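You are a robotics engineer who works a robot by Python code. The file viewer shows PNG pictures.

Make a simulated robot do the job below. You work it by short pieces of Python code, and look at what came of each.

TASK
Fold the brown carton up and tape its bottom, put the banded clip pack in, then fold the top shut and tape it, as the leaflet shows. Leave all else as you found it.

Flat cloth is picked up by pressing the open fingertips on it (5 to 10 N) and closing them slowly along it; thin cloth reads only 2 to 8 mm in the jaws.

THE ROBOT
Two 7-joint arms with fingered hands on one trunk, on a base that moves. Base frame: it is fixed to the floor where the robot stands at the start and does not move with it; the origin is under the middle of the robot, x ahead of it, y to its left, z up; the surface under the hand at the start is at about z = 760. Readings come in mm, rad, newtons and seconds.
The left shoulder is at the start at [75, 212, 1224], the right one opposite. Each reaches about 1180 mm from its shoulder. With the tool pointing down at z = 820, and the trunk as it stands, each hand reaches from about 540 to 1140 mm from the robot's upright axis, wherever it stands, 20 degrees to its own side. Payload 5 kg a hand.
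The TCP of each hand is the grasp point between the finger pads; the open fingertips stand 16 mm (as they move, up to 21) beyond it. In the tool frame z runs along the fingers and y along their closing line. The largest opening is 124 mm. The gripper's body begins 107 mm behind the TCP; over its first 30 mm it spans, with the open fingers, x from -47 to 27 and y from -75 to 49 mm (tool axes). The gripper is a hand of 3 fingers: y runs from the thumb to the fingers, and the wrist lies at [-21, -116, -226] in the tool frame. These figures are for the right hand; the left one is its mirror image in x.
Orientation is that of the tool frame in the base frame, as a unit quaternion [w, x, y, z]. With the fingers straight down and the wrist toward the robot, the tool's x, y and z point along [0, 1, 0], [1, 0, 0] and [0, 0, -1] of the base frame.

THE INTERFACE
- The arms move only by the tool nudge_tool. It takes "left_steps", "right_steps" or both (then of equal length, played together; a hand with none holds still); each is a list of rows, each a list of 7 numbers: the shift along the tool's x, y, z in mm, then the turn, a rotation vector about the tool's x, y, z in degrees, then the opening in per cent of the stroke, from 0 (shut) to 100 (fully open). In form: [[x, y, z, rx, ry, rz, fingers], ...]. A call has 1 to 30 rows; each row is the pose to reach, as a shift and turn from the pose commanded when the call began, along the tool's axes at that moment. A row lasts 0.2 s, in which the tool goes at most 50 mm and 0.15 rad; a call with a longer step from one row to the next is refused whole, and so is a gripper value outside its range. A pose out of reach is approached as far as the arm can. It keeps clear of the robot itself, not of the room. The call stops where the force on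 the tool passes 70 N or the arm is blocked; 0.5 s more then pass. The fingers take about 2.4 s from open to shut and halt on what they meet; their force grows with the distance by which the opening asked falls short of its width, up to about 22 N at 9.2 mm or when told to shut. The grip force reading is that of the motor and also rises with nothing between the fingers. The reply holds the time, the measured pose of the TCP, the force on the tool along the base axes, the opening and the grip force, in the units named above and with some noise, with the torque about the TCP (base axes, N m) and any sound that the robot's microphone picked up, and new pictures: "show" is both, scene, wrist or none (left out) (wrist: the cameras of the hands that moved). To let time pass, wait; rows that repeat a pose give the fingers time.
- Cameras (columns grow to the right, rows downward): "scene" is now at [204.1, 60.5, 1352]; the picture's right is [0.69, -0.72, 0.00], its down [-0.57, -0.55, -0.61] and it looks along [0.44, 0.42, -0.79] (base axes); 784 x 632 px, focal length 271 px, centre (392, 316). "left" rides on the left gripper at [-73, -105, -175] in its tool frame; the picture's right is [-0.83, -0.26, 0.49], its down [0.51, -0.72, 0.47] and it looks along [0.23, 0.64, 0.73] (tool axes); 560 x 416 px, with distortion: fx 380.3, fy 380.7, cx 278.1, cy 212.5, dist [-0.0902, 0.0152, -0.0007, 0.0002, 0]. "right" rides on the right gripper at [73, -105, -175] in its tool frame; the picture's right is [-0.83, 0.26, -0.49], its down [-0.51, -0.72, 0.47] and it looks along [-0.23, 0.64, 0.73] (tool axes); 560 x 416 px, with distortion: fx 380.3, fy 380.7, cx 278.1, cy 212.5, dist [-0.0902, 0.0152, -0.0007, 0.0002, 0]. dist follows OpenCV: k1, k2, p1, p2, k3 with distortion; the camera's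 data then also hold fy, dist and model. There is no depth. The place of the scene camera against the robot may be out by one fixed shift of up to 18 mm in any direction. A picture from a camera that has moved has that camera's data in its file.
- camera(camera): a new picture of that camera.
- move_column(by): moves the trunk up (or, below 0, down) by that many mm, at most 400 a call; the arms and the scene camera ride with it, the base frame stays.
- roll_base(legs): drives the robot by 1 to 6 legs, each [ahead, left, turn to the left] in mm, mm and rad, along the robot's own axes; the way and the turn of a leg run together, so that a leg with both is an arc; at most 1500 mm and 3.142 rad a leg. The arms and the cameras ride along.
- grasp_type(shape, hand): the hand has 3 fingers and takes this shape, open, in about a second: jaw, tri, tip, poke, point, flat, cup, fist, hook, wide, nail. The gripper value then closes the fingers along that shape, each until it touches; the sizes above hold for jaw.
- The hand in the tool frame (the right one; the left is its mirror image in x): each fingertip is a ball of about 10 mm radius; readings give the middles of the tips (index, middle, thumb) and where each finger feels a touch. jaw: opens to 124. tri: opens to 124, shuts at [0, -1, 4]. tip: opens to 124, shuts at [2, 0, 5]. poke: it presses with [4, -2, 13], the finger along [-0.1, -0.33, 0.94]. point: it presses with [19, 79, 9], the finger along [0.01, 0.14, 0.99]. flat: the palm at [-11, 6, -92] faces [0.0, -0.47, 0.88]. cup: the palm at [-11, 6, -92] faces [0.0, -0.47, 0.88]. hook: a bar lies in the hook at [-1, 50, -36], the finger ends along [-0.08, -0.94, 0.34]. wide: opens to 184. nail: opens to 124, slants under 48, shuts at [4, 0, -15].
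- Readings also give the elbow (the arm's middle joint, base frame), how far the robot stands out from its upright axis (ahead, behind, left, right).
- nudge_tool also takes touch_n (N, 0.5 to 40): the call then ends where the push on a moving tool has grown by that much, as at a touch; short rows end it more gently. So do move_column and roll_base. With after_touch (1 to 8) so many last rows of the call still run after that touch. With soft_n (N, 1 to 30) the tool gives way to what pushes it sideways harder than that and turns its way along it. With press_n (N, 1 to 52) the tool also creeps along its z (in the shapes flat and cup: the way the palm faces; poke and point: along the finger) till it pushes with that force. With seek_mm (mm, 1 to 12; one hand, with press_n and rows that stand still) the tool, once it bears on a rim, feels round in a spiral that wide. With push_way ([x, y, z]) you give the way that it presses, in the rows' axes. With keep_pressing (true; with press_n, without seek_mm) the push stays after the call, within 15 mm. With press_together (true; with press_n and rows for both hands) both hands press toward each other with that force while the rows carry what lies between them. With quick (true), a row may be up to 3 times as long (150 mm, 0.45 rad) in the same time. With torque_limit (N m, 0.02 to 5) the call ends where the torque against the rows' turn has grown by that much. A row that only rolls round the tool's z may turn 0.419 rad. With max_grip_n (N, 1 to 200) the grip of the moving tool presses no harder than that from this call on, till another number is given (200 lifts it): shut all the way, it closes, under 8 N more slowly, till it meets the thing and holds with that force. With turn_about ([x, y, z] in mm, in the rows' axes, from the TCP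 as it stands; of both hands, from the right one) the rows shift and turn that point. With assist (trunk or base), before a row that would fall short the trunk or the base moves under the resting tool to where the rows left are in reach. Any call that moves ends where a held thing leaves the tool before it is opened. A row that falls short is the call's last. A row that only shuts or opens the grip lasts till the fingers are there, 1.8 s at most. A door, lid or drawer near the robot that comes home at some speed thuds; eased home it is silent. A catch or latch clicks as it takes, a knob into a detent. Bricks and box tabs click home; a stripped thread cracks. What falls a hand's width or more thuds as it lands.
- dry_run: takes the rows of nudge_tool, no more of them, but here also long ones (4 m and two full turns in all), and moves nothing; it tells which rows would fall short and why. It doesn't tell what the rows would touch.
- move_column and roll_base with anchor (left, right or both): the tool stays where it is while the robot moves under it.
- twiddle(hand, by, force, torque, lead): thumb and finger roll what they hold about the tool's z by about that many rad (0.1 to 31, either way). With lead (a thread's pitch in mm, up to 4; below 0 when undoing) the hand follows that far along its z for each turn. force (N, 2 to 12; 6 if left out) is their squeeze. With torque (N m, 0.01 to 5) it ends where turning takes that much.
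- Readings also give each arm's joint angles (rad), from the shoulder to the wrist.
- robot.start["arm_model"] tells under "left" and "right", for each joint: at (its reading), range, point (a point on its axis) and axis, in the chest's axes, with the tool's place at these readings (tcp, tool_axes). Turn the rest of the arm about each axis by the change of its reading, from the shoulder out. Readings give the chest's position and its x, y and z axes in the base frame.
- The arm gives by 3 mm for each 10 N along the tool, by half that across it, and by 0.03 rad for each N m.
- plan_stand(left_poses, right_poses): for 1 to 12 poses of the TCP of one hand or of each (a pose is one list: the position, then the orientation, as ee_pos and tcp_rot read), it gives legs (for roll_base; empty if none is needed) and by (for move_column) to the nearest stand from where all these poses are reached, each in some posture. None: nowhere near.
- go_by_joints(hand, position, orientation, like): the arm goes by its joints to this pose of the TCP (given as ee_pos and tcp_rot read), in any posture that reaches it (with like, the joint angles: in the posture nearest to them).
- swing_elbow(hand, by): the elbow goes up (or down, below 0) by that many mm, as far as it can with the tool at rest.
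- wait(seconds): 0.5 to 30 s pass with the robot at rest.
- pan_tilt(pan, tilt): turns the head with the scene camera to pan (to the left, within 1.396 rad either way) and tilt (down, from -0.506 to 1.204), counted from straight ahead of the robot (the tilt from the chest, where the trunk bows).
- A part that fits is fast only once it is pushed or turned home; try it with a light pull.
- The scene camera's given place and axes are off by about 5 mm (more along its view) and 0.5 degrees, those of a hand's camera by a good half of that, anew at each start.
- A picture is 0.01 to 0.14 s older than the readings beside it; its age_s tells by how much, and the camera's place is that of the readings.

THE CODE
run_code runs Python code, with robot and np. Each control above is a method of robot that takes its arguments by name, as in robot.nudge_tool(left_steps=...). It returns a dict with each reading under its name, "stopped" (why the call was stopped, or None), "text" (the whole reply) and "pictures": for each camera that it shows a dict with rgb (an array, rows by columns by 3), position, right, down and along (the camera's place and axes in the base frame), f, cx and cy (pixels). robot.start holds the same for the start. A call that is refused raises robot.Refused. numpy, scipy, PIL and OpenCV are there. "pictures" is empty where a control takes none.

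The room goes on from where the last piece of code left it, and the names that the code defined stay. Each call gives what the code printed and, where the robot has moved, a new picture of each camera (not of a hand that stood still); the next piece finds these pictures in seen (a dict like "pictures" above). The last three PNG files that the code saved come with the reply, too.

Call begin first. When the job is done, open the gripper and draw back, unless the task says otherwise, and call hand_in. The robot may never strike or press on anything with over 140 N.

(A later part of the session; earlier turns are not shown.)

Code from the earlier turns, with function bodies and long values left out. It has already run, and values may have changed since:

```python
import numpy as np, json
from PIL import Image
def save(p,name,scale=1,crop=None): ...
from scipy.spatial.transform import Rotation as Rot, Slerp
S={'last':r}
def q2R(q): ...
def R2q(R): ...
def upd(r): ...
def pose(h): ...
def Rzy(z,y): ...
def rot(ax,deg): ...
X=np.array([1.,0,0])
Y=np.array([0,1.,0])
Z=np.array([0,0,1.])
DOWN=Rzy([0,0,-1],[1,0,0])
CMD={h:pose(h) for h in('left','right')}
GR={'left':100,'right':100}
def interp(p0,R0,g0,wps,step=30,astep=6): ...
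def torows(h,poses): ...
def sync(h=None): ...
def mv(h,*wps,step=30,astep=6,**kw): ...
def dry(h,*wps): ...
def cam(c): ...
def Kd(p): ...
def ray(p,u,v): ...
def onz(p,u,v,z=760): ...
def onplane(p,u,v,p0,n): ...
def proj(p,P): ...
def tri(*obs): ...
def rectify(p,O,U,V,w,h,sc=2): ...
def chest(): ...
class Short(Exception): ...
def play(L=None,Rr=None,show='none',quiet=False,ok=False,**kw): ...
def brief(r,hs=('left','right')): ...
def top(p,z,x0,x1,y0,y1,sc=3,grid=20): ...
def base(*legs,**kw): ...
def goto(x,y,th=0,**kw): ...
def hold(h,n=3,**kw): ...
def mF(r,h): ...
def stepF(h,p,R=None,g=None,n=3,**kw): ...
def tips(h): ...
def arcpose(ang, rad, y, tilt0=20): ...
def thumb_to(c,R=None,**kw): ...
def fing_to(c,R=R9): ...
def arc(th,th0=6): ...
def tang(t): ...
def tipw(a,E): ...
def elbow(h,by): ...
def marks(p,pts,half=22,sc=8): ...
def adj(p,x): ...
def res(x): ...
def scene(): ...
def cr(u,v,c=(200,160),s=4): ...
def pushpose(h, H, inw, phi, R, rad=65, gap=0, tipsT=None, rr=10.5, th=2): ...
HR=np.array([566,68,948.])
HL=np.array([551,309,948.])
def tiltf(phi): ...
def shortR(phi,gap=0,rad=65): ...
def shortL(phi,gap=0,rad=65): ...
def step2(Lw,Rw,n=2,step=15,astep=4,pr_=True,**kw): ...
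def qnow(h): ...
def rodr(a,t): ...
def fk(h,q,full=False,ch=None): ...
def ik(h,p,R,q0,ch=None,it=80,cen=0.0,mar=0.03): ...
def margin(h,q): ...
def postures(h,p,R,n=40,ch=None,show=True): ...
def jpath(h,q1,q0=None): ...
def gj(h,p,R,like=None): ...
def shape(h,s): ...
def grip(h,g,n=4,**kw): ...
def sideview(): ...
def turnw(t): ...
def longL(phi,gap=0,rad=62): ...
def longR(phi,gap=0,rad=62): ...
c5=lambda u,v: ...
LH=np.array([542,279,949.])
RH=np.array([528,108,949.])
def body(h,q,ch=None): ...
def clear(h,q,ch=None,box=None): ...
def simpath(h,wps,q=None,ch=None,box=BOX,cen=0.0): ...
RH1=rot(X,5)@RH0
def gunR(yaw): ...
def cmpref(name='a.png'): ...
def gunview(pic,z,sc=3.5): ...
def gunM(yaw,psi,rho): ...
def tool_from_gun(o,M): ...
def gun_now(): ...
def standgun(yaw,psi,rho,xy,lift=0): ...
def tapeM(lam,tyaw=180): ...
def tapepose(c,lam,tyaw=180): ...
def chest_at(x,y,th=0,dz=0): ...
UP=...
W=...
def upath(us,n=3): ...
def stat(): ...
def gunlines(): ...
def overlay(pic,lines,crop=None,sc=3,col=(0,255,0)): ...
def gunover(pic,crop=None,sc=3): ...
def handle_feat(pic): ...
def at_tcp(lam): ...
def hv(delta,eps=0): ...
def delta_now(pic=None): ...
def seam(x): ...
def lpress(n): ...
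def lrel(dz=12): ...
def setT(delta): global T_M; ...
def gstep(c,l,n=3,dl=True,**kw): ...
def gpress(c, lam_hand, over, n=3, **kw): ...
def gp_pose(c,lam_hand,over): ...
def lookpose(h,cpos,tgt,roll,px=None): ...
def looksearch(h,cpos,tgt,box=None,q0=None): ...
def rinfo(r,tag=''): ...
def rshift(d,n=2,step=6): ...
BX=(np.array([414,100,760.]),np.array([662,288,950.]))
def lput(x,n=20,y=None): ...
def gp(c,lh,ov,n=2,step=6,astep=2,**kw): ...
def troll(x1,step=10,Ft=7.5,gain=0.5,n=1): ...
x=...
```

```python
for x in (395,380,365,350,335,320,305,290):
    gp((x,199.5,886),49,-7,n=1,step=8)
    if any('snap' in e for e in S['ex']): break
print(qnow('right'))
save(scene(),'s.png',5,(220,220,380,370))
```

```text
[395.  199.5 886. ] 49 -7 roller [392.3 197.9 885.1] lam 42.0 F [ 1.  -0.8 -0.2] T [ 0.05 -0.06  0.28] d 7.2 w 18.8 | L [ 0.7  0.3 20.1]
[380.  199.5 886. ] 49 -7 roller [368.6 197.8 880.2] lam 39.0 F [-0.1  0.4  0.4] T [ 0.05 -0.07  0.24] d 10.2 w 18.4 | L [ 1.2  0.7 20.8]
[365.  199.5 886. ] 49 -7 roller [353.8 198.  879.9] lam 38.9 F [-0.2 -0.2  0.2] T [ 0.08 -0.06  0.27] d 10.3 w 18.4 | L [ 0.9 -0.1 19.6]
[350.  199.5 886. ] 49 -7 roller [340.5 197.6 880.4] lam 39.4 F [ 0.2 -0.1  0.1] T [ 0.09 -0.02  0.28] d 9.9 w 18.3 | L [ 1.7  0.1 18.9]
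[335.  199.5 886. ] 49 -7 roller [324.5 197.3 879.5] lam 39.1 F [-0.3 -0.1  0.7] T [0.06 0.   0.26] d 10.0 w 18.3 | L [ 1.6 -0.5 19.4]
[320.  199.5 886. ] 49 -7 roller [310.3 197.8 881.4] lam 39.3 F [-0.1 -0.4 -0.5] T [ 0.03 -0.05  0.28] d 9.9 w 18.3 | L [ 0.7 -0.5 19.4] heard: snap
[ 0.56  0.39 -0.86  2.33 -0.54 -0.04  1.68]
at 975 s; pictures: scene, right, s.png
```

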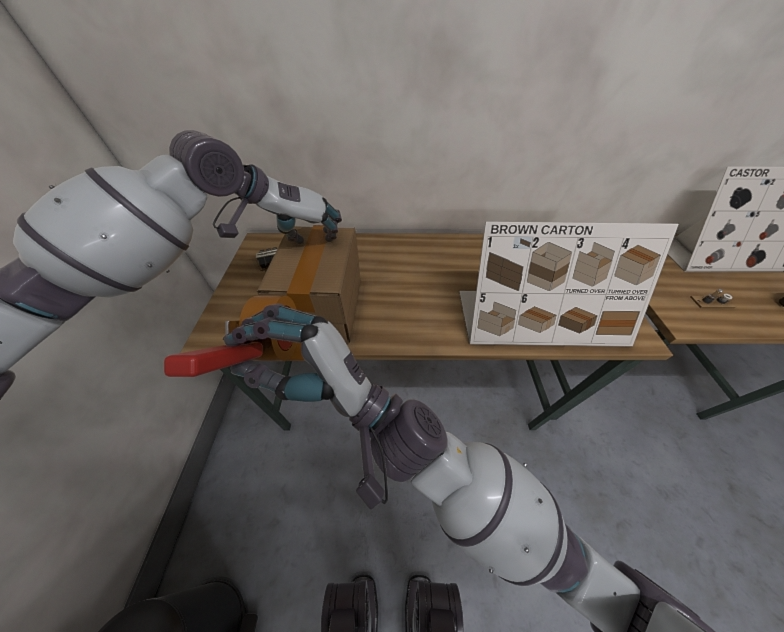

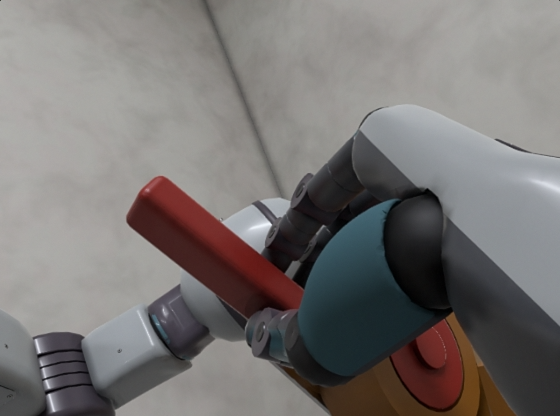

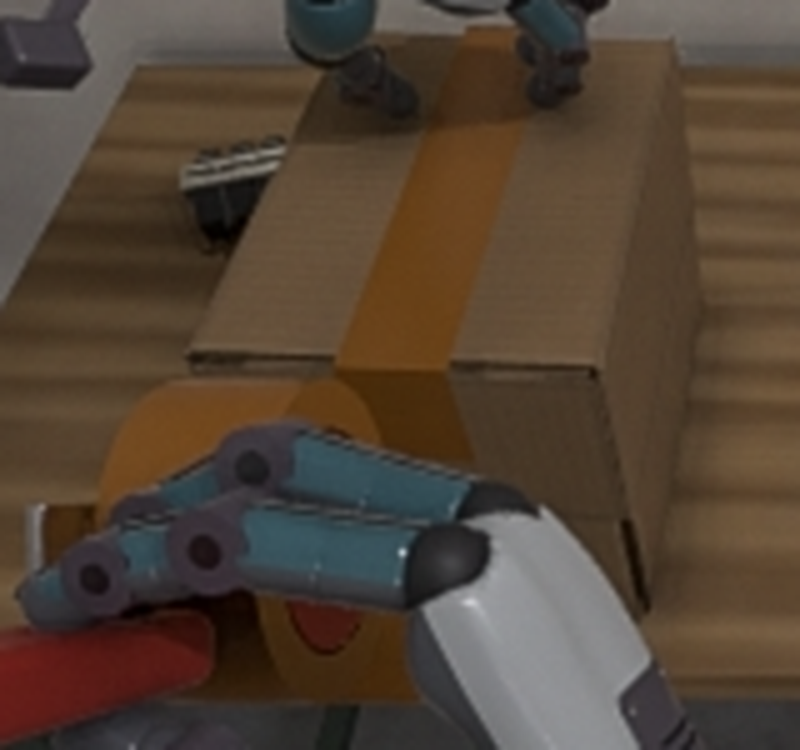

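```python
r=lrel(15)
r=mv('left',(np.array([570,260,1020.]),RH1),(np.array([540,400,1030.]),RH1),quiet=True,ok=True)
r=mv('right',gp_pose((370,199,1000),20,-5),step=15,astep=3,quiet=True); rinfo(r)
ch=chest_at(-281,-21)
print('W',[np.round(w[0]) for w in W[-4:]])
r=goto(-281,-21,0); sync('left'); sync('right')
print(S['last']['robot x, y, heading'],pose('right')[0],pose('left')[0])
Wd=[gp_pose((420,60,1000),10,0),W[-1],W[-2],W[-3]]+upath(UP)[::-1]+[standgun(*UP[0])]
q=simpath('right',Wd,box=BX)
```

```text
roller [360.4 199.1 999.3] lam 13.4 F [ 0.1 -0.3  0.5] T [ 0.03 -0.02  0.19] d 6.8 w 18.7 | L [ 0.3 -0.4 -0.1]
W [array([383., -76., 938.]), array([397., -83., 972.]), array([ 441.,  -61., 1025.]), array([ 505.,  -32., 1056.])]
base [-283.9, -23.1, -0.001] None
[-283.9, -23.1, -0.001] [ 277.8  175.5 1196.8] [ 470.3  376.7 1029.4]
[ 420.   56. 1199.] e 0.000 [ 1.33  0.69 -0.84  2.14  0.48 -0.47  2.04] m 0.37 el [  99. -519.  989.] {'leaf': (242, 'palm'), 'table': (263, 'elbow'), 'wall': (484, 'palm'), 'box': (252, 'thumb')}
[ 505.  -32. 1056.] e 0.000 [ 1.54  0.88 -1.3   1.81  0.79  0.06  2.01] m 0.70 el [  88. -581. 1072.] {'leaf': (65, 'palm'), 'table': (212, 'wrist'), 'wall': (390, 'palm'), 'box': (218, 'thumb')}
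[ 441.  -61. 1025.] e 0.000 [ 0.91  0.77 -0.68  1.97  0.53  0.03  1.63] m 0.55 el [ -32. -551.  911.] {'leaf': (108, 'palm'), 'table': (158, 'wrist'), 'wall': (472, 'palm'), 'box': (222, 'thumb')}
[397. -83. 972.] e 0.000 [ 0.78  0.81 -0.66  1.94  0.36  0.28  1.45] m 0.57 el [ -78. -566.  905.] {'leaf': (114, 'palm'), 'table': (118, 'wrist'), 'wall': (511, 'palm'), 'box': (248, 'thumb')}
[383. -75. 940.] e 0.000 [ 0.9   0.9  -0.82  1.93  0.25  0.31  1.45] m 0.59 el [ -55. -593.  947.] {'leaf': (111, 'palm'), 'table': (115, 'wrist'), 'wall': (514, 'palm'), 'box': (250, 'thumb')}
[377. -69. 935.] e 0.000 [ 1.01  0.94 -0.94  1.92  0.2   0.32  1.49] m 0.59 el [ -35. -604.  973.] {'leaf': (111, 'palm'), 'table': (119, 'wrist'), 'wall': (511, 'palm'), 'box': (248, 'thumb')}
[371. -62. 929.] e 0.000 [ 1.12  0.97 -1.06  1.92  0.13  0.33  1.54] m 0.59 el [ -17. -612.  998.] {'leaf': (112, 'palm'), 'table': (125, 'wrist'), 'wall': (509, 'palm'), 'box': (244, 'thumb')}
[365. -56. 922.] e 0.000 [ 1.23  0.99 -1.18  1.92  0.06  0.33  1.59] m 0.59 el [   2. -616. 1023.] {'leaf': (114, 'palm'), 'table': (132, 'wrist'), 'wall': (507, 'palm'), 'box': (240, 'thumb')}
[360. -48. 915.] e 0.000 [ 1.41  1.   -1.35  1.92 -0.04  0.32  1.68] m 0.59 el [  29. -618. 1059.] {'leaf': (114, 'palm'), 'table': (146, 'wrist'), 'wall': (502, 'palm'), 'box': (233, 'thumb')}
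[355. -40. 907.] e 0.000 [ 1.59  0.99 -1.54  1.92 -0.14  0.31  1.79] m 0.59 el [  56. -615. 1096.] {'leaf': (116, 'palm'), 'table': (152, 'thumb'), 'wall': (498, 'palm'), 'box': (225, 'thumb')}
[351. -33. 898.] e 0.000 [ 1.77  0.96 -1.72  1.92 -0.24  0.3   1.89] m 0.59 el [  84. -607. 1135.] {'leaf': (120, 'palm'), 'table': (154, 'thumb'), 'wall': (495, 'palm'), 'box': (216, 'thumb')}
[346. -25. 889.] e 0.000 [ 1.94  0.91 -1.9   1.92 -0.33  0.28  1.99] m 0.59 el [ 112. -591. 1176.] {'leaf': (125, 'palm'), 'table': (155, 'thumb'), 'wall': (493, 'palm'), 'box': (205, 'thumb')}
[342. -18. 878.] e 0.000 [ 2.09  0.84 -2.07  1.93 -0.39  0.25  2.08] m 0.50 el [ 140. -568. 1221.] {'leaf': (133, 'palm'), 'table': (154, 'thumb'), 'wall': (489, 'wrist'), 'box': (193, 'thumb')}
[338. -12. 867.] e 0.000 [ 2.22  0.74 -2.22  1.93 -0.43  0.23  2.16] m 0.35 el [ 168. -535. 1267.] {'leaf': (138, 'wrist'), 'table': (153, 'thumb'), 'wall': (486, 'wrist'), 'box': (175, 'palm')}
[334.  -7. 856.] e 0.000 [ 2.31  0.65 -2.32  1.93 -0.45  0.19  2.21] m 0.24 el [ 187. -501. 1303.] {'leaf': (144, 'wrist'), 'table': (151, 'thumb'), 'wall': (487, 'wrist'), 'box': (159, 'palm')}
[330.  -2. 845.] e 0.000 [ 2.39  0.54 -2.42  1.94 -0.46  0.15  2.26] m 0.14 el [ 204. -460. 1338.] {'leaf': (152, 'wrist'), 'table': (147, 'thumb'), 'wall': (490, 'wrist'), 'box': (143, 'palm')}
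[327.   2. 833.] e 0.000 [ 2.45  0.42 -2.51  1.94 -0.45  0.11  2.31] m 0.06 el [ 218. -411. 1371.] {'leaf': (163, 'wrist'), 'table': (143, 'thumb'), 'wall': (493, 'wrist'), 'box': (128, 'palm')}
[334. -18. 830.] e 0.000 [ 2.41  0.49 -2.46  1.89 -0.52  0.24  2.22] m 0.11 el [ 212. -438. 1350.] {'leaf': (142, 'wrist'), 'table': (136, 'thumb'), 'wall': (475, 'wrist'), 'box': (139, 'palm')}
[342. -39. 827.] e 0.000 [ 2.36  0.54 -2.4   1.84 -0.56  0.37  2.11] m 0.16 el [ 206. -460. 1328.] {'leaf': (120, 'wrist'), 'table': (130, 'thumb'), 'wall': (455, 'wrist'), 'box': (153, 'palm')}
[353. -62. 823.] e 0.000 [ 2.32  0.59 -2.35  1.79 -0.59  0.5   1.99] m 0.22 el [ 201. -478. 1308.] {'leaf': (98, 'wrist'), 'table': (124, 'thumb'), 'wall': (434, 'wrist'), 'box': (169, 'palm')}
[371. -69. 821.] e 0.000 [ 2.29  0.59 -2.31  1.73 -0.59  0.57  1.94] m 0.25 el [ 203. -478. 1297.] {'leaf': (79, 'wrist'), 'table': (121, 'thumb'), 'wall': (413, 'wrist'), 'box': (173, 'palm')}
[389. -77. 819.] e 0.000 [ 2.26  0.59 -2.28  1.67 -0.58  0.63  1.88] m 0.28 el [ 205. -478. 1286.] {'leaf': (61, 'wrist'), 'table': (119, 'thumb'), 'wall': (393, 'wrist'), 'box': (179, 'palm')}
[408. -85. 817.] e 0.000 [ 2.23  0.59 -2.25  1.6  -0.58  0.69  1.82] m 0.31 el [ 208. -475. 1276.] {'leaf': (42, 'wrist'), 'table': (116, 'thumb'), 'wall': (372, 'wrist'), 'box': (186, 'palm')}
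[406. -85. 809.] e 0.000 [ 2.23  0.6  -2.26  1.63 -0.6   0.64  1.81] m 0.30 el [ 205. -479. 1275.] {'leaf': (48, 'wrist'), 'table': (109, 'thumb'), 'wall': (383, 'wrist'), 'box': (186, 'palm')}
[404. -85. 801.] e 0.000 [ 2.23  0.6  -2.27  1.66 -0.63  0.58  1.8 ] m 0.29 el [ 203. -483. 1273.] {'leaf': (53, 'wrist'), 'table': (101, 'thumb'), 'wall': (394, 'wrist'), 'box': (187, 'palm')}
[403. -85. 792.] e 0.000 [ 2.23  0.61 -2.28  1.68 -0.66  0.53  1.79] m 0.28 el [ 201. -487. 1271.] {'leaf': (58, 'wrist'), 'table': (92, 'thumb'), 'wall': (405, 'wrist'), 'box': (188, 'palm')}
at 983 s; pictures: scene, right, left
```

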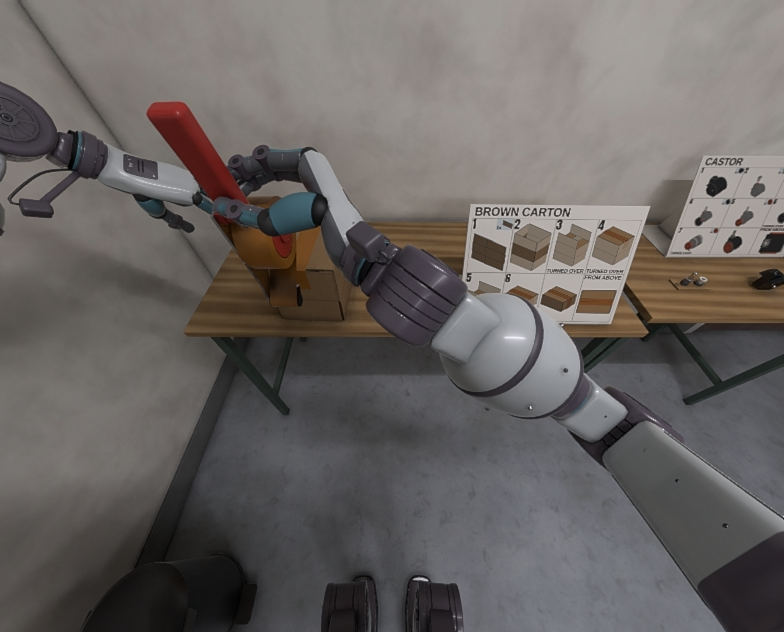

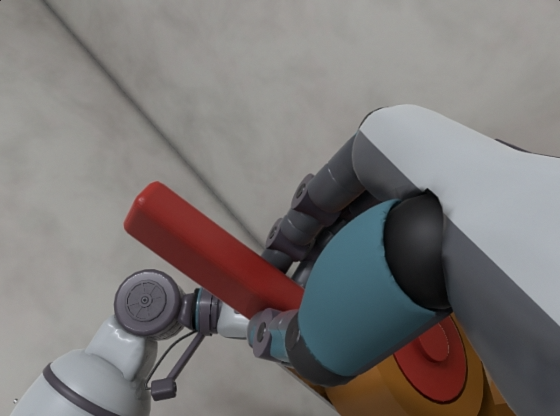

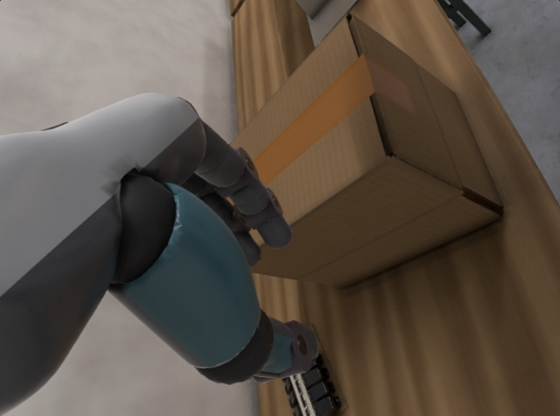

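```python
EPS=0.5; setT(0)
r=mv('right',gp_pose((330,60,990),10,0),(W[-1][0]+[-50,0,20],W[-1][1]),step=20,astep=4,quiet=True); rinfo(r); print(qnow('right'),clear('right',qnow('right'),box=BX))
r=mv('right',W[-2],W[-3],step=15,astep=4,quiet=True); rinfo(r); print(qnow('right'),clear('right',qnow('right'),box=BX))
setT(S['d']); Image.fromarray(np.array(gunover(scene(),(280,180,480,380),4))).save('o.png'); setT(0)
```

```text
roller [399.7 -29.3 884.4] lam -6.1 F [-0.9 -0.1 -0.7] T [-0.   -0.03  0.08] d 6.3 w 18.6 | L [ 1.2 -0.2 -0.4]
[ 1.41  0.93 -1.15  1.96  0.73 -0.03  2.02] {'leaf': (116, 'palm'), 'table': (233, 'wrist'), 'wall': (439, 'palm'), 'box': (227, 'thumb')}
 roller [ 449.5 -106.2  781.8] lam 25.3 F [0.2 0.4 0.5] T [ 0.06 -0.04  0.17] d 11.9 w 18.1 | L [-0.7 -0.2 -0.3]
[ 0.75  0.78 -0.61  1.93  0.21  0.28  1.58] {'leaf': (114, 'palm'), 'table': (117, 'wrist'), 'wall': (511, 'palm'), 'box': (249, 'thumb')}
at 990 s; pictures: scene, right, o.png
```

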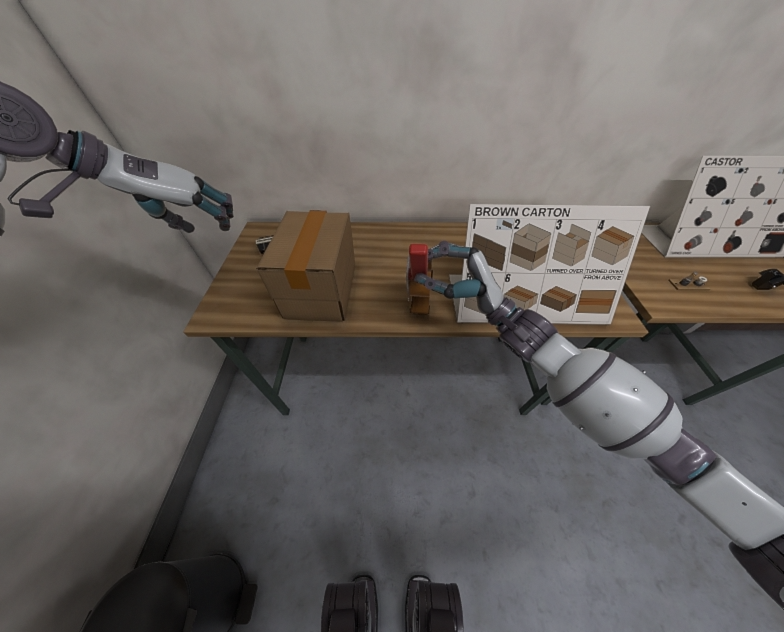

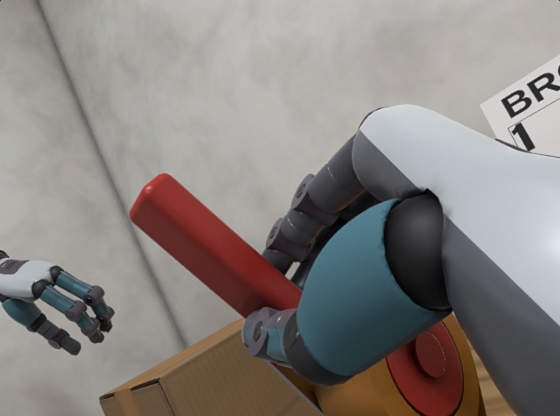

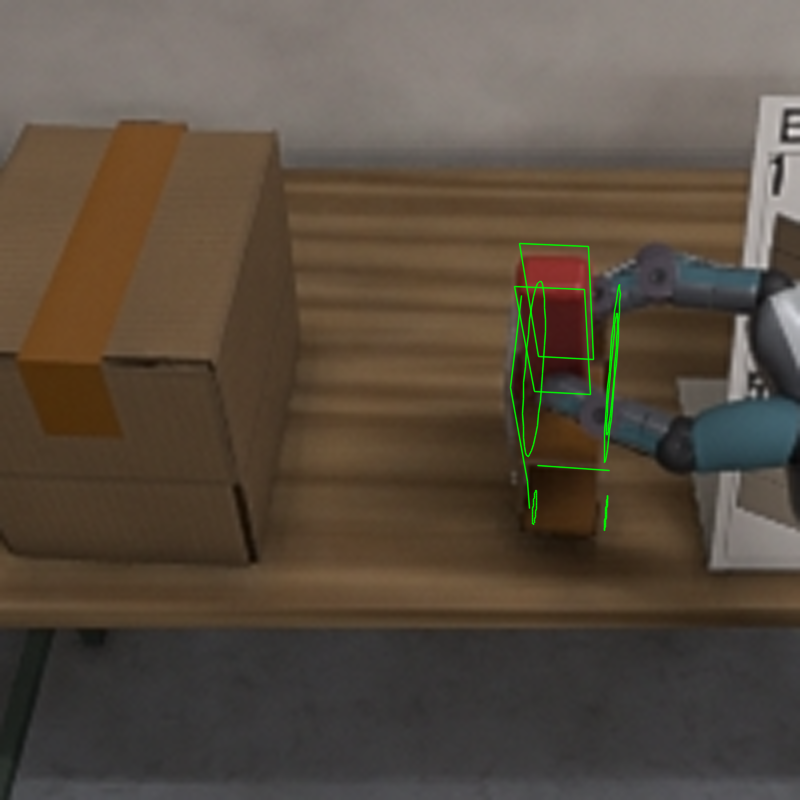

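```python
def gwalk(wps,fmax=14):
    for i,w in enumerate(wps):
        s=interp(*CMD['right'],GR['right'],[w[:2]],12,4); s+=[s[-1]]
        r=play(Rr=s,quiet=True); F=mF(r,'right'); R=pose('right')[1]
        ex=[x for x in r['text'].split('\n') if 'heard' in x]
        try: d=delta_now()
        except Exception: d=np.nan
        print(i,np.round(w[0]),'F',F,'T',R.T@np.array(r['right_wrist_torque']),'w',r['right_width'],'d %.1f'%d,'leaf',clear('right',qnow('right'))['leaf'][0],*ex)
        if np.linalg.norm(F)>fmax: print('high force'); return False
    return True
DN=upath(UP)[::-1]+[standgun(*UP[0])]
mid=((W[-3][0]+DN[0][0])/2,Rot.from_matrix([W[-3][1],DN[0][1]]).mean().as_matrix())
gwalk([mid]+DN[:7])
Image.fromarray(np.array(gunover(scene(),(280,180,480,380),4))).save('o.png')
```

```text
0 [390. -79. 956.] F [-0.6  0.2 -1.8] T [ 0.02 -0.03  0.09] w 18.2 d 6.9 leaf 109
1 [383. -75. 940.] F [ 0.5 -0.1 -2.3] T [ 0.   -0.01 -0.02] w 17.9 d 0.8 leaf 106
2 [377. -69. 934.] F [-0.6  0.2 -1.9] T [ 0.01 -0.01 -0.11] w 17.9 d 0.5 leaf 107
3 [371. -62. 929.] F [-0.3  0.4 -0.7] T [ 0.01 -0.05 -0.08] w 17.9 d 0.6 leaf 107
4 [365. -56. 922.] F [ 0.8  0.  -0.6] T [ 0.05 -0.08 -0.09] w 18.0 d 0.6 leaf 110
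5 [360. -48. 915.] F [ 0.4  0.1 -1.6] T [ 0.07 -0.07 -0.05] w 17.9 d 1.2 leaf 110
6 [356. -41. 907.] F [-0.1  0.3 -0.7] T [ 0.06 -0.12 -0.11] w 18.0 d 1.1 leaf 113
7 [351. -33. 898.] F [ 0.3  1.1 -0.4] T [ 0.12 -0.06 -0.07] w 17.9 d 1.5 leaf 117
at 998 s; pictures: scene, right, o.png
```

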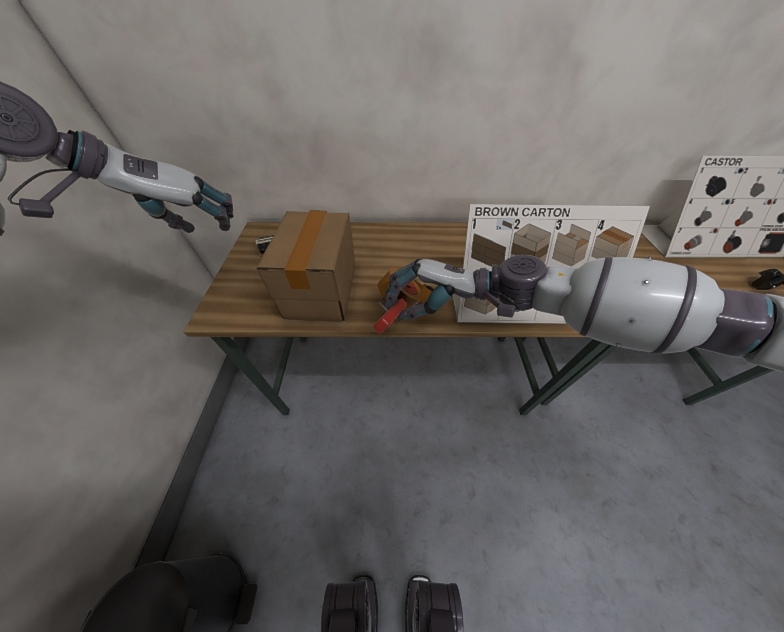

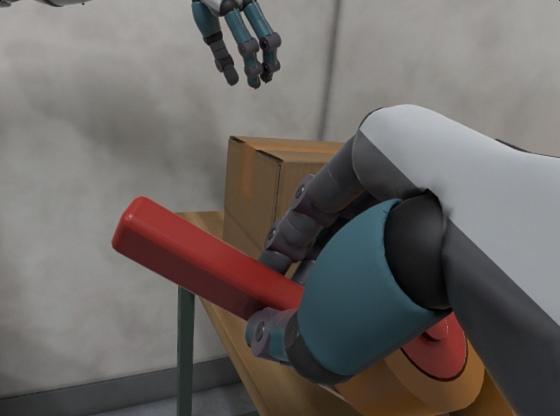

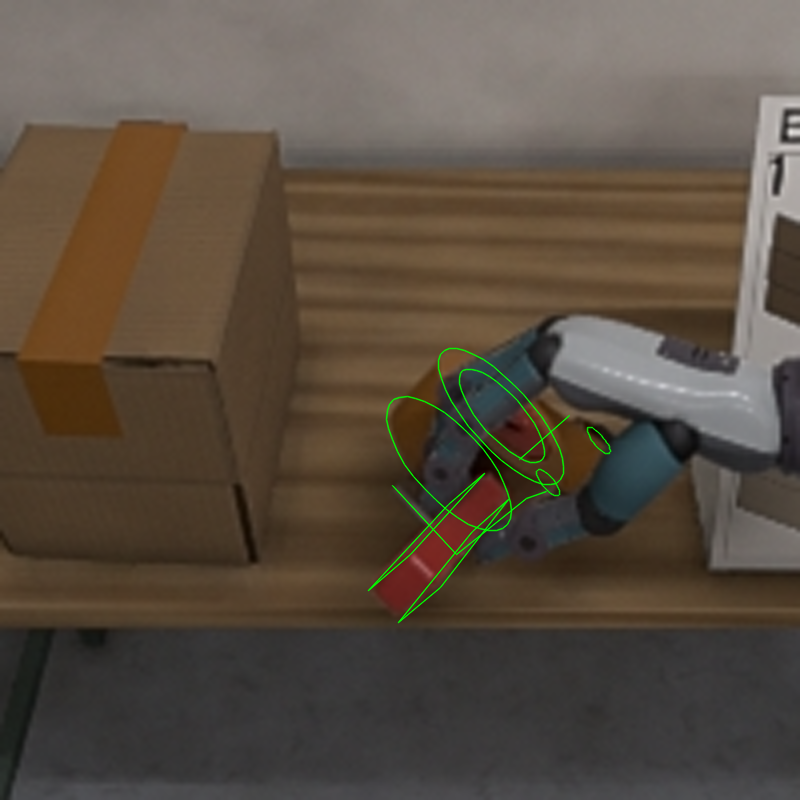

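```python
gwalk(DN[7:])
print(qnow('right'))
Image.fromarray(np.array(gunover(scene(),(280,180,480,380),4))).save('o.png')
```

```text
0 [347. -26. 889.] F [ 1.  -0.1 -1.5] T [ 0.11 -0.06 -0.07] w 17.9 d 1.3 leaf 119
1 [342. -18. 878.] F [ 0.7  0.2 -2.5] T [ 0.09 -0.06 -0.07] w 17.5 d 2.7 leaf 125
2 [338. -12. 867.] F [-0.6 -0.3 -1.3] T [ 0.13 -0.08 -0.03] w 18.2 d 3.9 leaf 129
3 [334.  -7. 856.] F [-0.5  0.5 -2.6] T [ 0.1  -0.07  0.04] w 18.2 d 4.6 leaf 134
4 [331.  -2. 845.] F [-1.1  0.6 -2.3] T [ 0.13 -0.01  0.1 ] w 17.7 d 4.9 leaf 146
5 [328.   2. 833.] F [-0.3 -0.6 -2.8] T [ 0.15 -0.02  0.09] w 17.6 d 4.1 leaf 155
6 [334. -18. 830.] F [ 0.5 -0.4 -1.5] T [ 0.14 -0.    0.11] w 17.7 d 3.5 leaf 135
7 [342. -39. 827.] F [-1.4  0.5 -2.7] T [ 0.14 -0.04  0.06] w 18.0 d 0.7 leaf 111
8 [353. -62. 823.] F [-0.2  0.  -2.5] T [ 0.1  -0.    0.05] w 18.5 d 1.0 leaf 91
9 [371. -69. 821.] F [-0.7  1.  -3.4] T [ 0.1  -0.02  0.06] w 18.6 d 1.1 leaf 73
10 [390. -77. 819.] F [ 0.2 -0.1 -2.1] T [ 0.12 -0.02 -0.01] w 17.9 d 0.6 leaf 53
11 [408. -85. 817.] F [ 0.7 -0.6 -1.8] T [ 0.14 -0.03  0.05] w 17.9 d 0.8 leaf 35
12 [406. -85. 809.] F [-0.1 -0.7 -2.1] T [0.06 0.01 0.08] w 17.8 d 0.7 leaf 40
13 [404. -85. 801.] F [ 0.2  0.  -1.8] T [-0.01  0.   -0.04] w 17.8 d 0.4 leaf 47
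14 [403. -85. 793.] F [ 1.4 -0.7  7.2] T [-0.04  0.03  0.06] w 18.5 d 1.5 leaf 55
[ 2.12  0.65 -2.14  1.65 -0.81  0.62  1.91]
at 1013 s; pictures: scene, right, o.png
```

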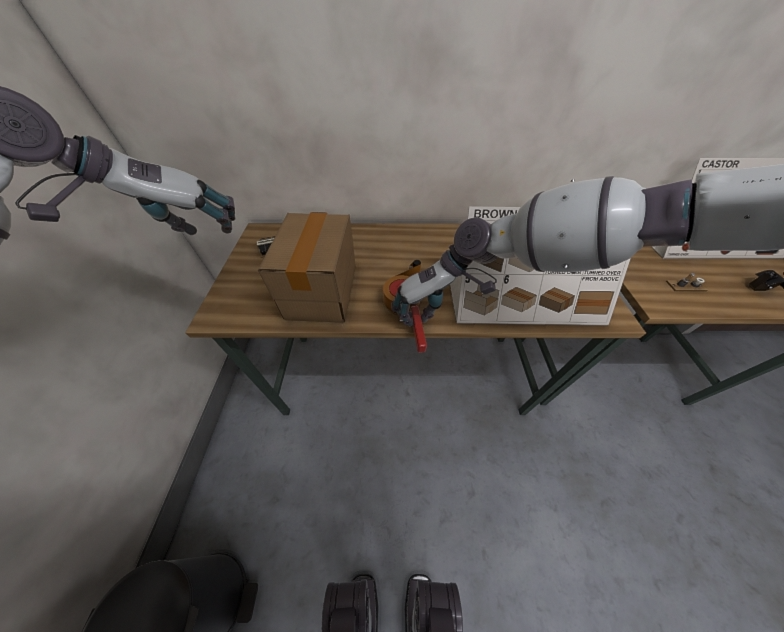

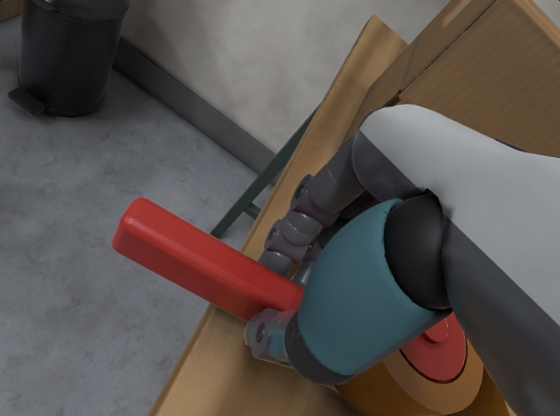

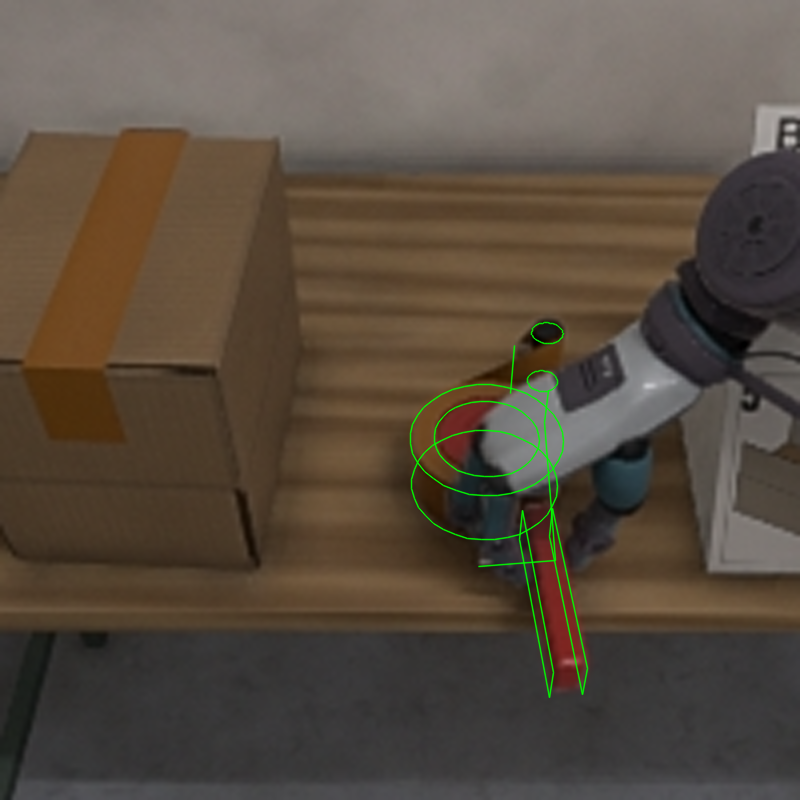

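```python
p,R=CMD['right']
stepF('right',p+[0,0,2])
GRIP1=(CMD['right'][0].copy(),CMD['right'][1].copy()); Q_GRIP1=qnow('right').copy(); PIC_GRIP1=cam('right')
r=grip('right',40,6); print(r['right_width'],mF(r,'right'))
r=mv('right',(GRIP1[0]+[-5,0,40],R),(GRIP1[0]+[-20,0,120],R),step=12,quiet=True)
print(GRIP1,Q_GRIP1)
ps=scene(); save(ps,'s.png',4,(240,190,480,370))
print(HL,HR,LH,RH)
```

```text
[402.6 -83.8 796.4] F [ 0.99 -0.43  5.54] T [0.03, 0.04, -0.06] w 18.5 g 21.9 | oF [ 0.01 -0.08 -0.11] right_touch: [[10.0, 7.5, 3.7], [-16.4, 8.9, 1.5], [-0.4, -14.3, 3.5]]
48.8 [-0.06 -0.21 -0.11]
(array([402.89, -85.14, 794.51]), array([[-0.99, -0.12,  0.01],
       [-0.12,  0.99,  0.03],
       [-0.01,  0.03, -1.  ]])) [ 2.12  0.65 -2.14  1.65 -0.8   0.62  1.91]
[551. 309. 948.] [566.  68. 948.] [542. 279. 949.] [528. 108. 949.]
at 1020 s; pictures: scene, right, s.png
```

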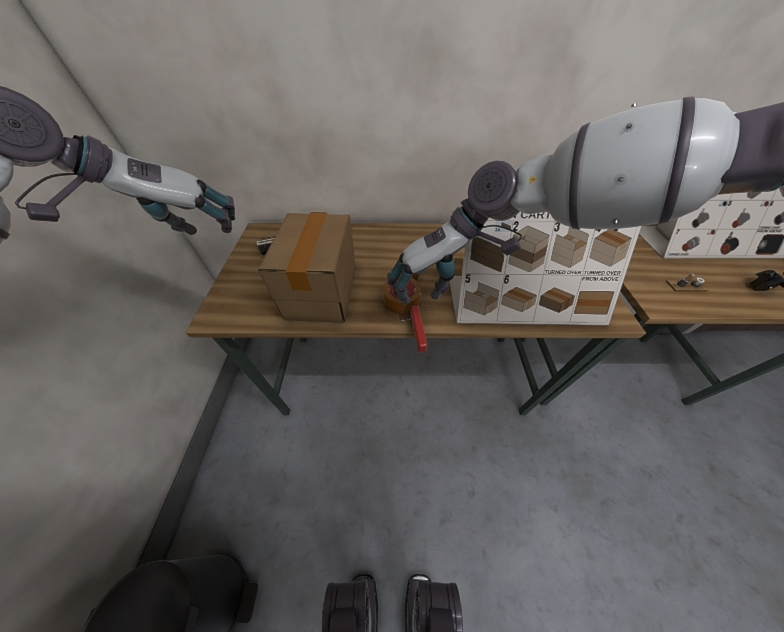

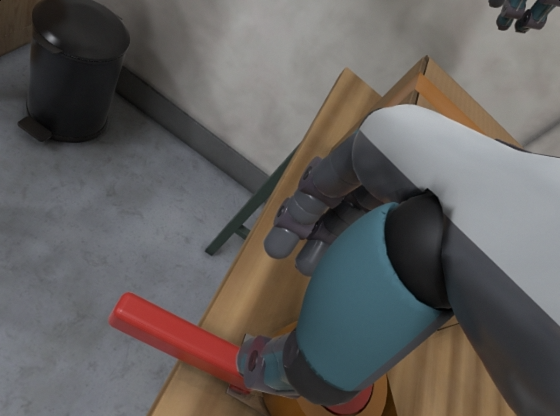

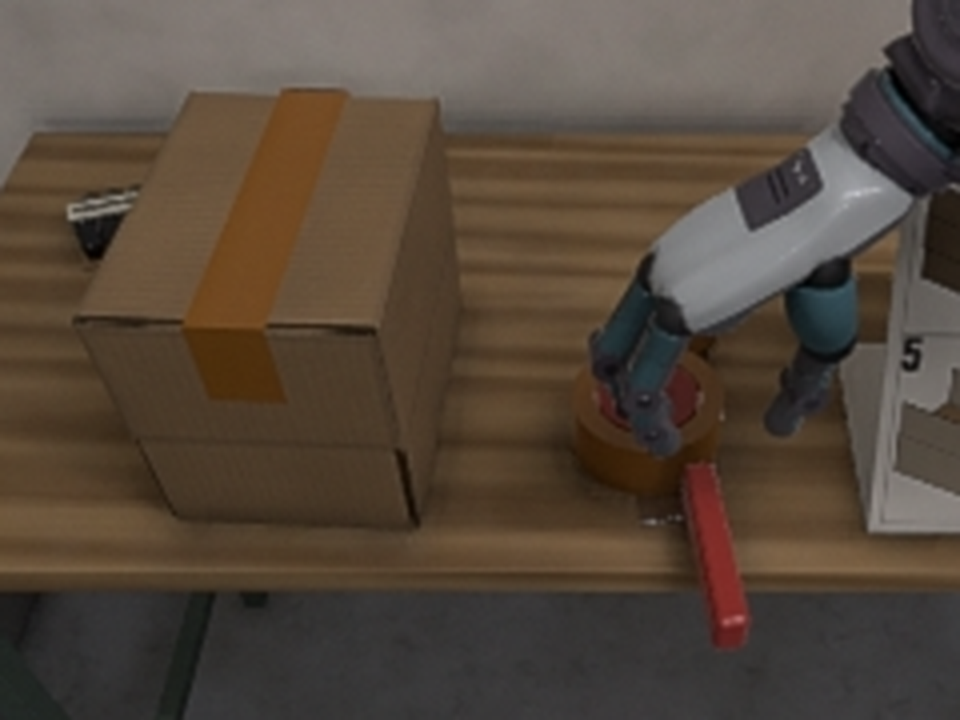

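```python
def tipsat(h,g):
    # fingertip centres at opening g (per cent), jaw
    s=1 if h=='right' else -1; y=10+ (71-10)*g/100
    return np.array([[8.8*s,y,4.6],[-16*s,y,4.9],[0,-y-0.6,3.0]])
def sqpose(h,c,yaw,beta,half,g=50,tilt=50):
    s=1 if h=='right' else -1; T=tipsat(h,g); R0=rot(X,s*tilt)@DOWN
    for _ in range(4):
        P=T@R0.T; inw=s*P[:,1]; k=np.argmax(inw[:2]); dv=P[k]-P[2]
        R0=rot(Z,-np.degrees(np.arctan2(dv[1],dv[0])))@R0
    P=T@R0.T; m=(P[k]+P[2])/2
    p0=np.array([0,-s*(half+10.5),0])-m
    G=rot(Z,yaw)@rot(Y,beta)
    return np.array(c)+G@p0,G@R0,g
C0=np.array([538,193.5,898.])
ch=chest_at(-260,20)
for h in('right','left'):
    print(h)
    p_,R_,_=sqpose(h,C0,-2.5,-45,120)
    qs=postures(h,p_,R_,n=25,ch=ch)
    q=simpath(h,[sqpose(h,C0,-2.5,-45,87),sqpose(h,C0+[0,0,75],-2.5,-45,87),sqpose(h,C0+[10,0,75],-10,0,87),sqpose(h,C0+[20,0,75],-20,45,87),sqpose(h,[560,195,882],-20,45,87),
       sqpose(h,[560,195,882],-20,-45,120),sqpose(h,[560,195,960],-30,0,87),sqpose(h,[560,200,811],-40,45,87)],q=qs[0],ch=ch,box=None)
print(qnow('left'),qnow('right'))
```

```text
right
[ 0.77  0.36 -0.53  1.79  0.21 -0.18  0.87] margin 0.72 elbow [ -26. -342.  808.]
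[ 1.17  0.67 -1.17  1.79  2.14  0.47 -0.63] margin 0.72 elbow [  80. -465.  942.]
[ 0.62 -0.19 -0.01  1.79 -2.11  0.63  2.67] margin 0.21 elbow [ -85. -102.  775.]
[ 0.74  0.3  -0.47  1.79 -2.67  0.2  -2.59] margin 0.19 elbow [ -36. -320.  797.]
[534.  90. 897.] e 0.000 [ 0.77  0.29 -0.54  1.77  0.17 -0.2   0.85] m 0.69 el [ -22. -310.  800.] {'leaf': (117, 'wrist'), 'table': (78, 'wrist'), 'wall': (419, 'thumb')}
[534.  90. 972.] e 0.000 [ 0.83  0.29 -0.52  1.88  0.2  -0.35  0.87] m 0.63 el [   3. -313.  811.] {'leaf': (148, 'wrist'), 'table': (135, 'fore'), 'wall': (419, 'thumb')}
[530.  92. 972.] e 0.000 [ 0.98  0.15 -0.42  1.92  0.36 -1.26  1.16] m 0.55 el [  72. -248.  834.] {'leaf': (178, 'palm'), 'table': (181, 'fore'), 'wall': (394, 'palm')}
[522.  97. 972.] e 0.000 [ 1.13 -0.02 -0.24  1.7   0.58 -1.83  1.54] m 0.17 el [ 133. -175.  876.] {'leaf': (149, 'fore'), 'table': (173, 'elbow'), 'wall': (337, 'cam')}
[524.  98. 881.] e 0.000 [ 1.03 -0.   -0.26  1.64  0.55 -1.69  1.46] m 0.32 el [  95. -182.  846.] {'leaf': (118, 'wrist'), 'table': (140, 'fore'), 'wall': (335, 'cam')}
[514.  67. 881.] e 0.000 [ 0.58  0.09 -0.42  1.86 -0.6  -0.32  1.3 ] m 0.49 el [-104. -222.  764.] {'leaf': (172, 'palm'), 'table': (91, 'palm'), 'wall': (453, 'thumb')}
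[508. 106. 959.] e 0.000 [ 0.82 -0.09 -0.41  2.01 -0.18 -1.35  1.31] m 0.31 el [   6. -133.  799.] {'leaf': (238, 'palm'), 'table': (204, 'fore'), 'wall': (443, 'thumb')}
[493. 121. 810.] e 0.000 [ 0.77 -0.28 -0.14  1.77  0.07 -1.57  1.53] m 0.12 el [-20. -56. 806.] {'leaf': (180, 'palm'), 'table': (105, 'palm'), 'wall': (396, 'cam')}
left
[ 1.03  1.07 -0.91  1.55  0.52  0.46  1.22] margin 0.97 elbow [ -34.  638. 1032.]
[ 0.72  0.31  0.27  1.55  1.7  -0.92 -0.66] margin 0.71 elbow [-45. 385. 804.]
[ 1.35  1.14 -1.36  1.55 -2.24 -0.57 -2.18] margin 0.62 elbow [  -4.  651. 1091.]
[-0.91  2.26  0.42  1.55 -1.53 -1.1  -2.41] margin 0.24 elbow [ 130.  592. 1260.]
[-0.96  2.2   0.54  1.55  1.54  1.03  0.73] margin 0.19 elbow [ 111.  608. 1243.]
[543. 297. 897.] e 0.000 [ 1.01  1.04 -0.87  1.59  0.53  0.4   1.17] m 0.92 el [ -32.  629. 1017.] {'leaf': (539, 'thumb'), 'table': (74, 'wrist'), 'wall': (100, 'elbow')}
[543. 297. 972.] e 0.000 [ 1.07  1.11 -0.86  1.7   0.56  0.3   1.22] m 0.81 el [ -35.  648. 1052.] {'leaf': (543, 'thumb'), 'table': (148, 'wrist'), 'wall': (82, 'elbow')}
[566. 295. 972.] e 0.001 [ 2.41  0.97 -2.41  1.53  0.1   0.41  2.59] m 0.15 el [  97.  611. 1313.] {'leaf': (546, 'thumb'), 'table': (241, 'thumb'), 'wall': (118, 'elbow')}
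[593. 291. 972.] e 0.364 [ 2.33  0.48 -2.54  0.85 -0.06  1.29  2.97] m 0.03 el [ 239.  436. 1326.] {'leaf': (503, 'thumb'), 'table': (296, 'thumb'), 'wall': (175, 'wrist')}
[595. 292. 881.] e 0.255 [ 2.17  0.46 -2.54  0.74 -0.05  1.26  2.97] m 0.03 el [ 253.  425. 1256.] {'leaf': (513, 'thumb'), 'table': (193, 'thumb'), 'wall': (173, 'wrist')}
[607. 323. 881.] e 0.000 [ 1.57  0.9  -1.58  1.05  0.46  0.94  1.49] m 0.99 el [ 104.  583. 1085.] {'leaf': (589, 'thumb'), 'table': (58, 'wrist'), 'wall': (146, 'elbow')}
[611. 285. 959.] e 0.000 [ 2.16  0.77 -2.19  1.06 -0.02  0.93  2.53] m 0.38 el [ 178.  544. 1256.] {'leaf': (545, 'thumb'), 'table': (228, 'thumb'), 'wall': (186, 'elbow')}
[626. 280. 810.] e 0.157 [ 1.95  0.31 -2.48  0.41 -0.17  1.49  2.91] m 0.08 el [ 272.  358. 1163.] {'leaf': (486, 'cam'), 'table': (119, 'palm'), 'wall': (149, 'wrist')}
[ 1.35  1.19 -0.67  1.76  1.68 -1.11 -1.08] [ 2.31  0.7  -2.15  1.79 -0.8   0.7   2.04]
at 1020 s; pictures: none, as the robot has not moved
```

```python
ch=chest_at(-230,30)
for h,q0 in(('right',[0.77,0.36,-0.53,1.79,0.21,-0.18,0.87]),('left',[1.2,0.9,-0.4,1.55,1.7,-0.9,-0.3])):
    print(h)
    p_,R_,_=sqpose(h,C0,-2.5,-50,120); q0,e=ik(h,p_,R_,q0,ch)
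    q=simpath(h,[sqpose(h,C0,-2.5,-50,87),sqpose(h,C0+[0,0,75],-2.5,-50,87),sqpose(h,C0+[10,0,75],-2.5,-5,87),sqpose(h,C0+[20,0,75],-2.5,40,87),sqpose(h,[560,200,882],-2.5,40,87),
       sqpose(h,[560,200,882],-2.5,-50,120),sqpose(h,[560,200,960],-15,-5,87),sqpose(h,[545,205,900],-40,40,87),sqpose(h,[545,205,811],-40,40,87)],q=q0,ch=ch,box=None)
```

```text
right
[534.  90. 897.] e 0.000 [ 0.7   0.3  -0.52  1.82  0.13 -0.11  0.81] m 0.69 el [ -25. -307.  791.] {'leaf': (111, 'wrist'), 'table': (63, 'wrist'), 'wall': (418, 'thumb')}
[534.  90. 972.] e 0.000 [ 0.75  0.31 -0.5   1.94  0.16 -0.27  0.83] m 0.58 el [   1. -312.  800.] {'leaf': (140, 'wrist'), 'table': (125, 'fore'), 'wall': (418, 'thumb')}
[543.  90. 972.] e 0.000 [ 0.99  0.29 -0.48  1.95  0.53 -1.12  1.1 ] m 0.56 el [  99. -304.  846.] {'leaf': (149, 'fore'), 'table': (167, 'fore'), 'wall': (374, 'palm')}
[553.  90. 972.] e 0.000 [ 1.24  0.18 -0.41  1.6   0.91 -1.7   1.35] m 0.31 el [ 196. -256.  916.] {'leaf': (89, 'fore'), 'table': (142, 'elbow'), 'wall': (286, 'palm')}
[555.  97. 881.] e 0.000 [ 1.15  0.18 -0.44  1.53  0.87 -1.57  1.26] m 0.43 el [ 165. -255.  885.] {'leaf': (64, 'fore'), 'table': (137, 'fore'), 'wall': (284, 'palm')}
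[555.  64. 881.] e 0.000 [ 0.72  0.34 -0.52  1.76  0.29 -0.05  0.71] m 0.74 el [ -14. -327.  800.] {'leaf': (74, 'wrist'), 'table': (42, 'wrist'), 'wall': (398, 'thumb')}
[533. 100. 959.] e 0.000 [ 0.8  -0.05 -0.3   2.02  0.13 -1.25  0.98] m 0.35 el [  28. -146.  794.] {'leaf': (193, 'palm'), 'table': (174, 'fore'), 'wall': (407, 'palm')}
[478. 126. 899.] e 0.000 [ 0.75 -0.37 -0.16  2.   -0.07 -1.74  1.46] m 0.03 el [ -3.  -5. 816.] {'leaf': (216, 'palm'), 'table': (190, 'fore'), 'wall': (424, 'cam')}
[478. 126. 810.] e 0.000 [ 0.65 -0.33 -0.15  1.91 -0.04 -1.56  1.44] m 0.07 el [-45. -21. 797.] {'leaf': (197, 'palm'), 'table': (105, 'thumb'), 'wall': (424, 'cam')}
left
[543. 297. 897.] e 0.000 [ 0.6   0.52  0.    1.65  2.12 -0.6  -0.91] m 0.74 el [-72. 478. 827.] {'leaf': (539, 'thumb'), 'table': (58, 'wrist'), 'wall': (251, 'elbow')}
[543. 297. 972.] e 0.000 [ 0.63  0.64 -0.04  1.76  2.08 -0.49 -0.73] m 0.75 el [-62. 525. 861.] {'leaf': (542, 'thumb'), 'table': (132, 'wrist'), 'wall': (204, 'elbow')}
[552. 297. 972.] e 0.000 [ 1.25  1.14 -0.86  1.77  1.64 -0.53  0.61] m 0.74 el [  16.  665. 1091.] {'leaf': (543, 'thumb'), 'table': (236, 'thumb'), 'wall': (65, 'elbow')}
[562. 297. 972.] e 0.000 [ 1.58  0.92 -1.    1.41  1.77 -1.33  0.93] m 0.68 el [ 131.  605. 1110.] {'leaf': (537, 'thumb'), 'table': (267, 'thumb'), 'wall': (125, 'elbow')}
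[564. 303. 881.] e 0.000 [ 1.48  0.9  -1.02  1.33  1.76 -1.24  0.83] m 0.77 el [ 126.  596. 1077.] {'leaf': (542, 'thumb'), 'table': (176, 'thumb'), 'wall': (134, 'elbow')}
[567. 336. 881.] e 0.000 [ 0.65  0.56 -0.02  1.52  2.26 -0.66 -1.03] m 0.61 el [-50. 495. 842.] {'leaf': (578, 'thumb'), 'table': (41, 'wrist'), 'wall': (233, 'fore')}
[587. 300. 959.] e 0.000 [ 1.28  0.98 -0.78  1.51  1.94 -0.8   0.14] m 0.92 el [  69.  624. 1054.] {'leaf': (554, 'thumb'), 'table': (223, 'thumb'), 'wall': (105, 'elbow')}
[611. 285. 899.] e 0.001 [ 1.75  0.48 -1.15  0.61  1.78 -1.71  0.04] m 0.30 el [ 269.  434. 1121.] {'leaf': (520, 'thumb'), 'table': (194, 'thumb'), 'wall': (122, 'wrist')}
[611. 285. 810.] e 0.001 [ 1.71  0.36 -1.17  0.35  1.76 -1.65 -0.15] m 0.32 el [ 282.  381. 1095.] {'leaf': (518, 'cam'), 'table': (105, 'thumb'), 'wall': (122, 'wrist')}
at 1020 s; pictures: none, as the robot has not moved
```

```python
r=mv('right',(np.array([370,-70,1000.]),CMD['right'][1]),quiet=True)
pr0,Rr0,_=sqpose('right',C0,-2.5,-50,125); pl0,Rl0,_=sqpose('left',C0,-2.5,-50,125)
prU=pr0+[-110,-30,130]; plU=pl0+[-60,40,130]
q1,e=ik('right',prU,Rr0,[0.7,0.3,-0.52,1.82,0.13,-0.11,0.81]); print(q1,e); jpath('right',q1)
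simpath('left',[(plU,Rl0)],box=BX)
q2,e=ik('left',plU,Rl0,[0.6,0.52,0,1.65,2.12,-0.6,-0.91]); print(q2,e); jpath('left',q2)
```

```text
[ 0.7   0.34 -0.46  2.15  0.16 -0.42  0.84] 4.0367182760879945e-06
   tcp [ 369.  -70. 1004.] wrist [ 402. -188. 1227.] elbow [ 151. -526. 1364.]
   tcp [ 328.   50. 1004.] wrist [ 378. -122. 1184.] elbow [ 184. -506. 1292.]
   tcp [ 292.  144. 1031.] wrist [ 348.  -72. 1152.] elbow [ 200. -485. 1213.]
   tcp [ 274.  205. 1076.] wrist [ 320.  -39. 1131.] elbow [ 199. -466. 1129.]
   tcp [ 282.  228. 1122.] wrist [ 296.  -26. 1116.] elbow [ 178. -447. 1046.]
   tcp [ 314.  216. 1150.] wrist [ 279.  -31. 1101.] elbow [ 138. -429.  967.]
   tcp [ 360.  173. 1146.] wrist [ 267.  -54. 1081.] elbow [  81. -412.  896.]
   tcp [ 402.  106. 1105.] wrist [ 253.  -93. 1050.] elbow [   8. -395.  838.]
   tcp [ 422.   22. 1027.] wrist [ 232. -146. 1010.] elbow [ -78. -380.  797.]
[ 485.  375. 1027.] e 0.000 [ 0.64  1.   -0.12  1.65  2.74 -0.51 -1.08] m 0.12 el [-131.  587.  982.] {'leaf': (632, 'thumb'), 'table': (198, 'wrist'), 'wall': (142, 'elbow'), 'box': (140, 'thumb')}
[ 0.64  0.75  0.12  1.65  2.21 -0.68 -0.72] 2.363248863995783e-05
   tcp [ 467.  375. 1031.] wrist [ 363.  475. 1241.] elbow [ -39.  623. 1129.]
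   tcp [ 475.  341. 1031.] wrist [ 370.  473. 1222.] elbow [ -33.  613. 1101.]
   tcp [ 481.  315. 1034.] wrist [ 373.  474. 1201.] elbow [ -31.  602. 1072.]
   tcp [ 485.  298. 1038.] wrist [ 374.  480. 1176.] elbow [ -34.  590. 1042.]
   tcp [ 489.  291. 1042.] wrist [ 370.  489. 1148.] elbow [ -42.  577. 1011.]
   tcp [ 492.  295. 1044.] wrist [ 363.  502. 1118.] elbow [-54. 564. 981.]
   tcp [ 492.  311. 1043.] wrist [ 351.  518. 1084.] elbow [-71. 549. 952.]
   tcp [ 491.  337. 1038.] wrist [ 334.  537. 1048.] elbow [-92. 534. 925.]
   tcp [ 485.  375. 1027.] wrist [ 310.  559. 1010.] elbow [-118.  518.  900.]
at 1022 s; pictures: scene, right
```

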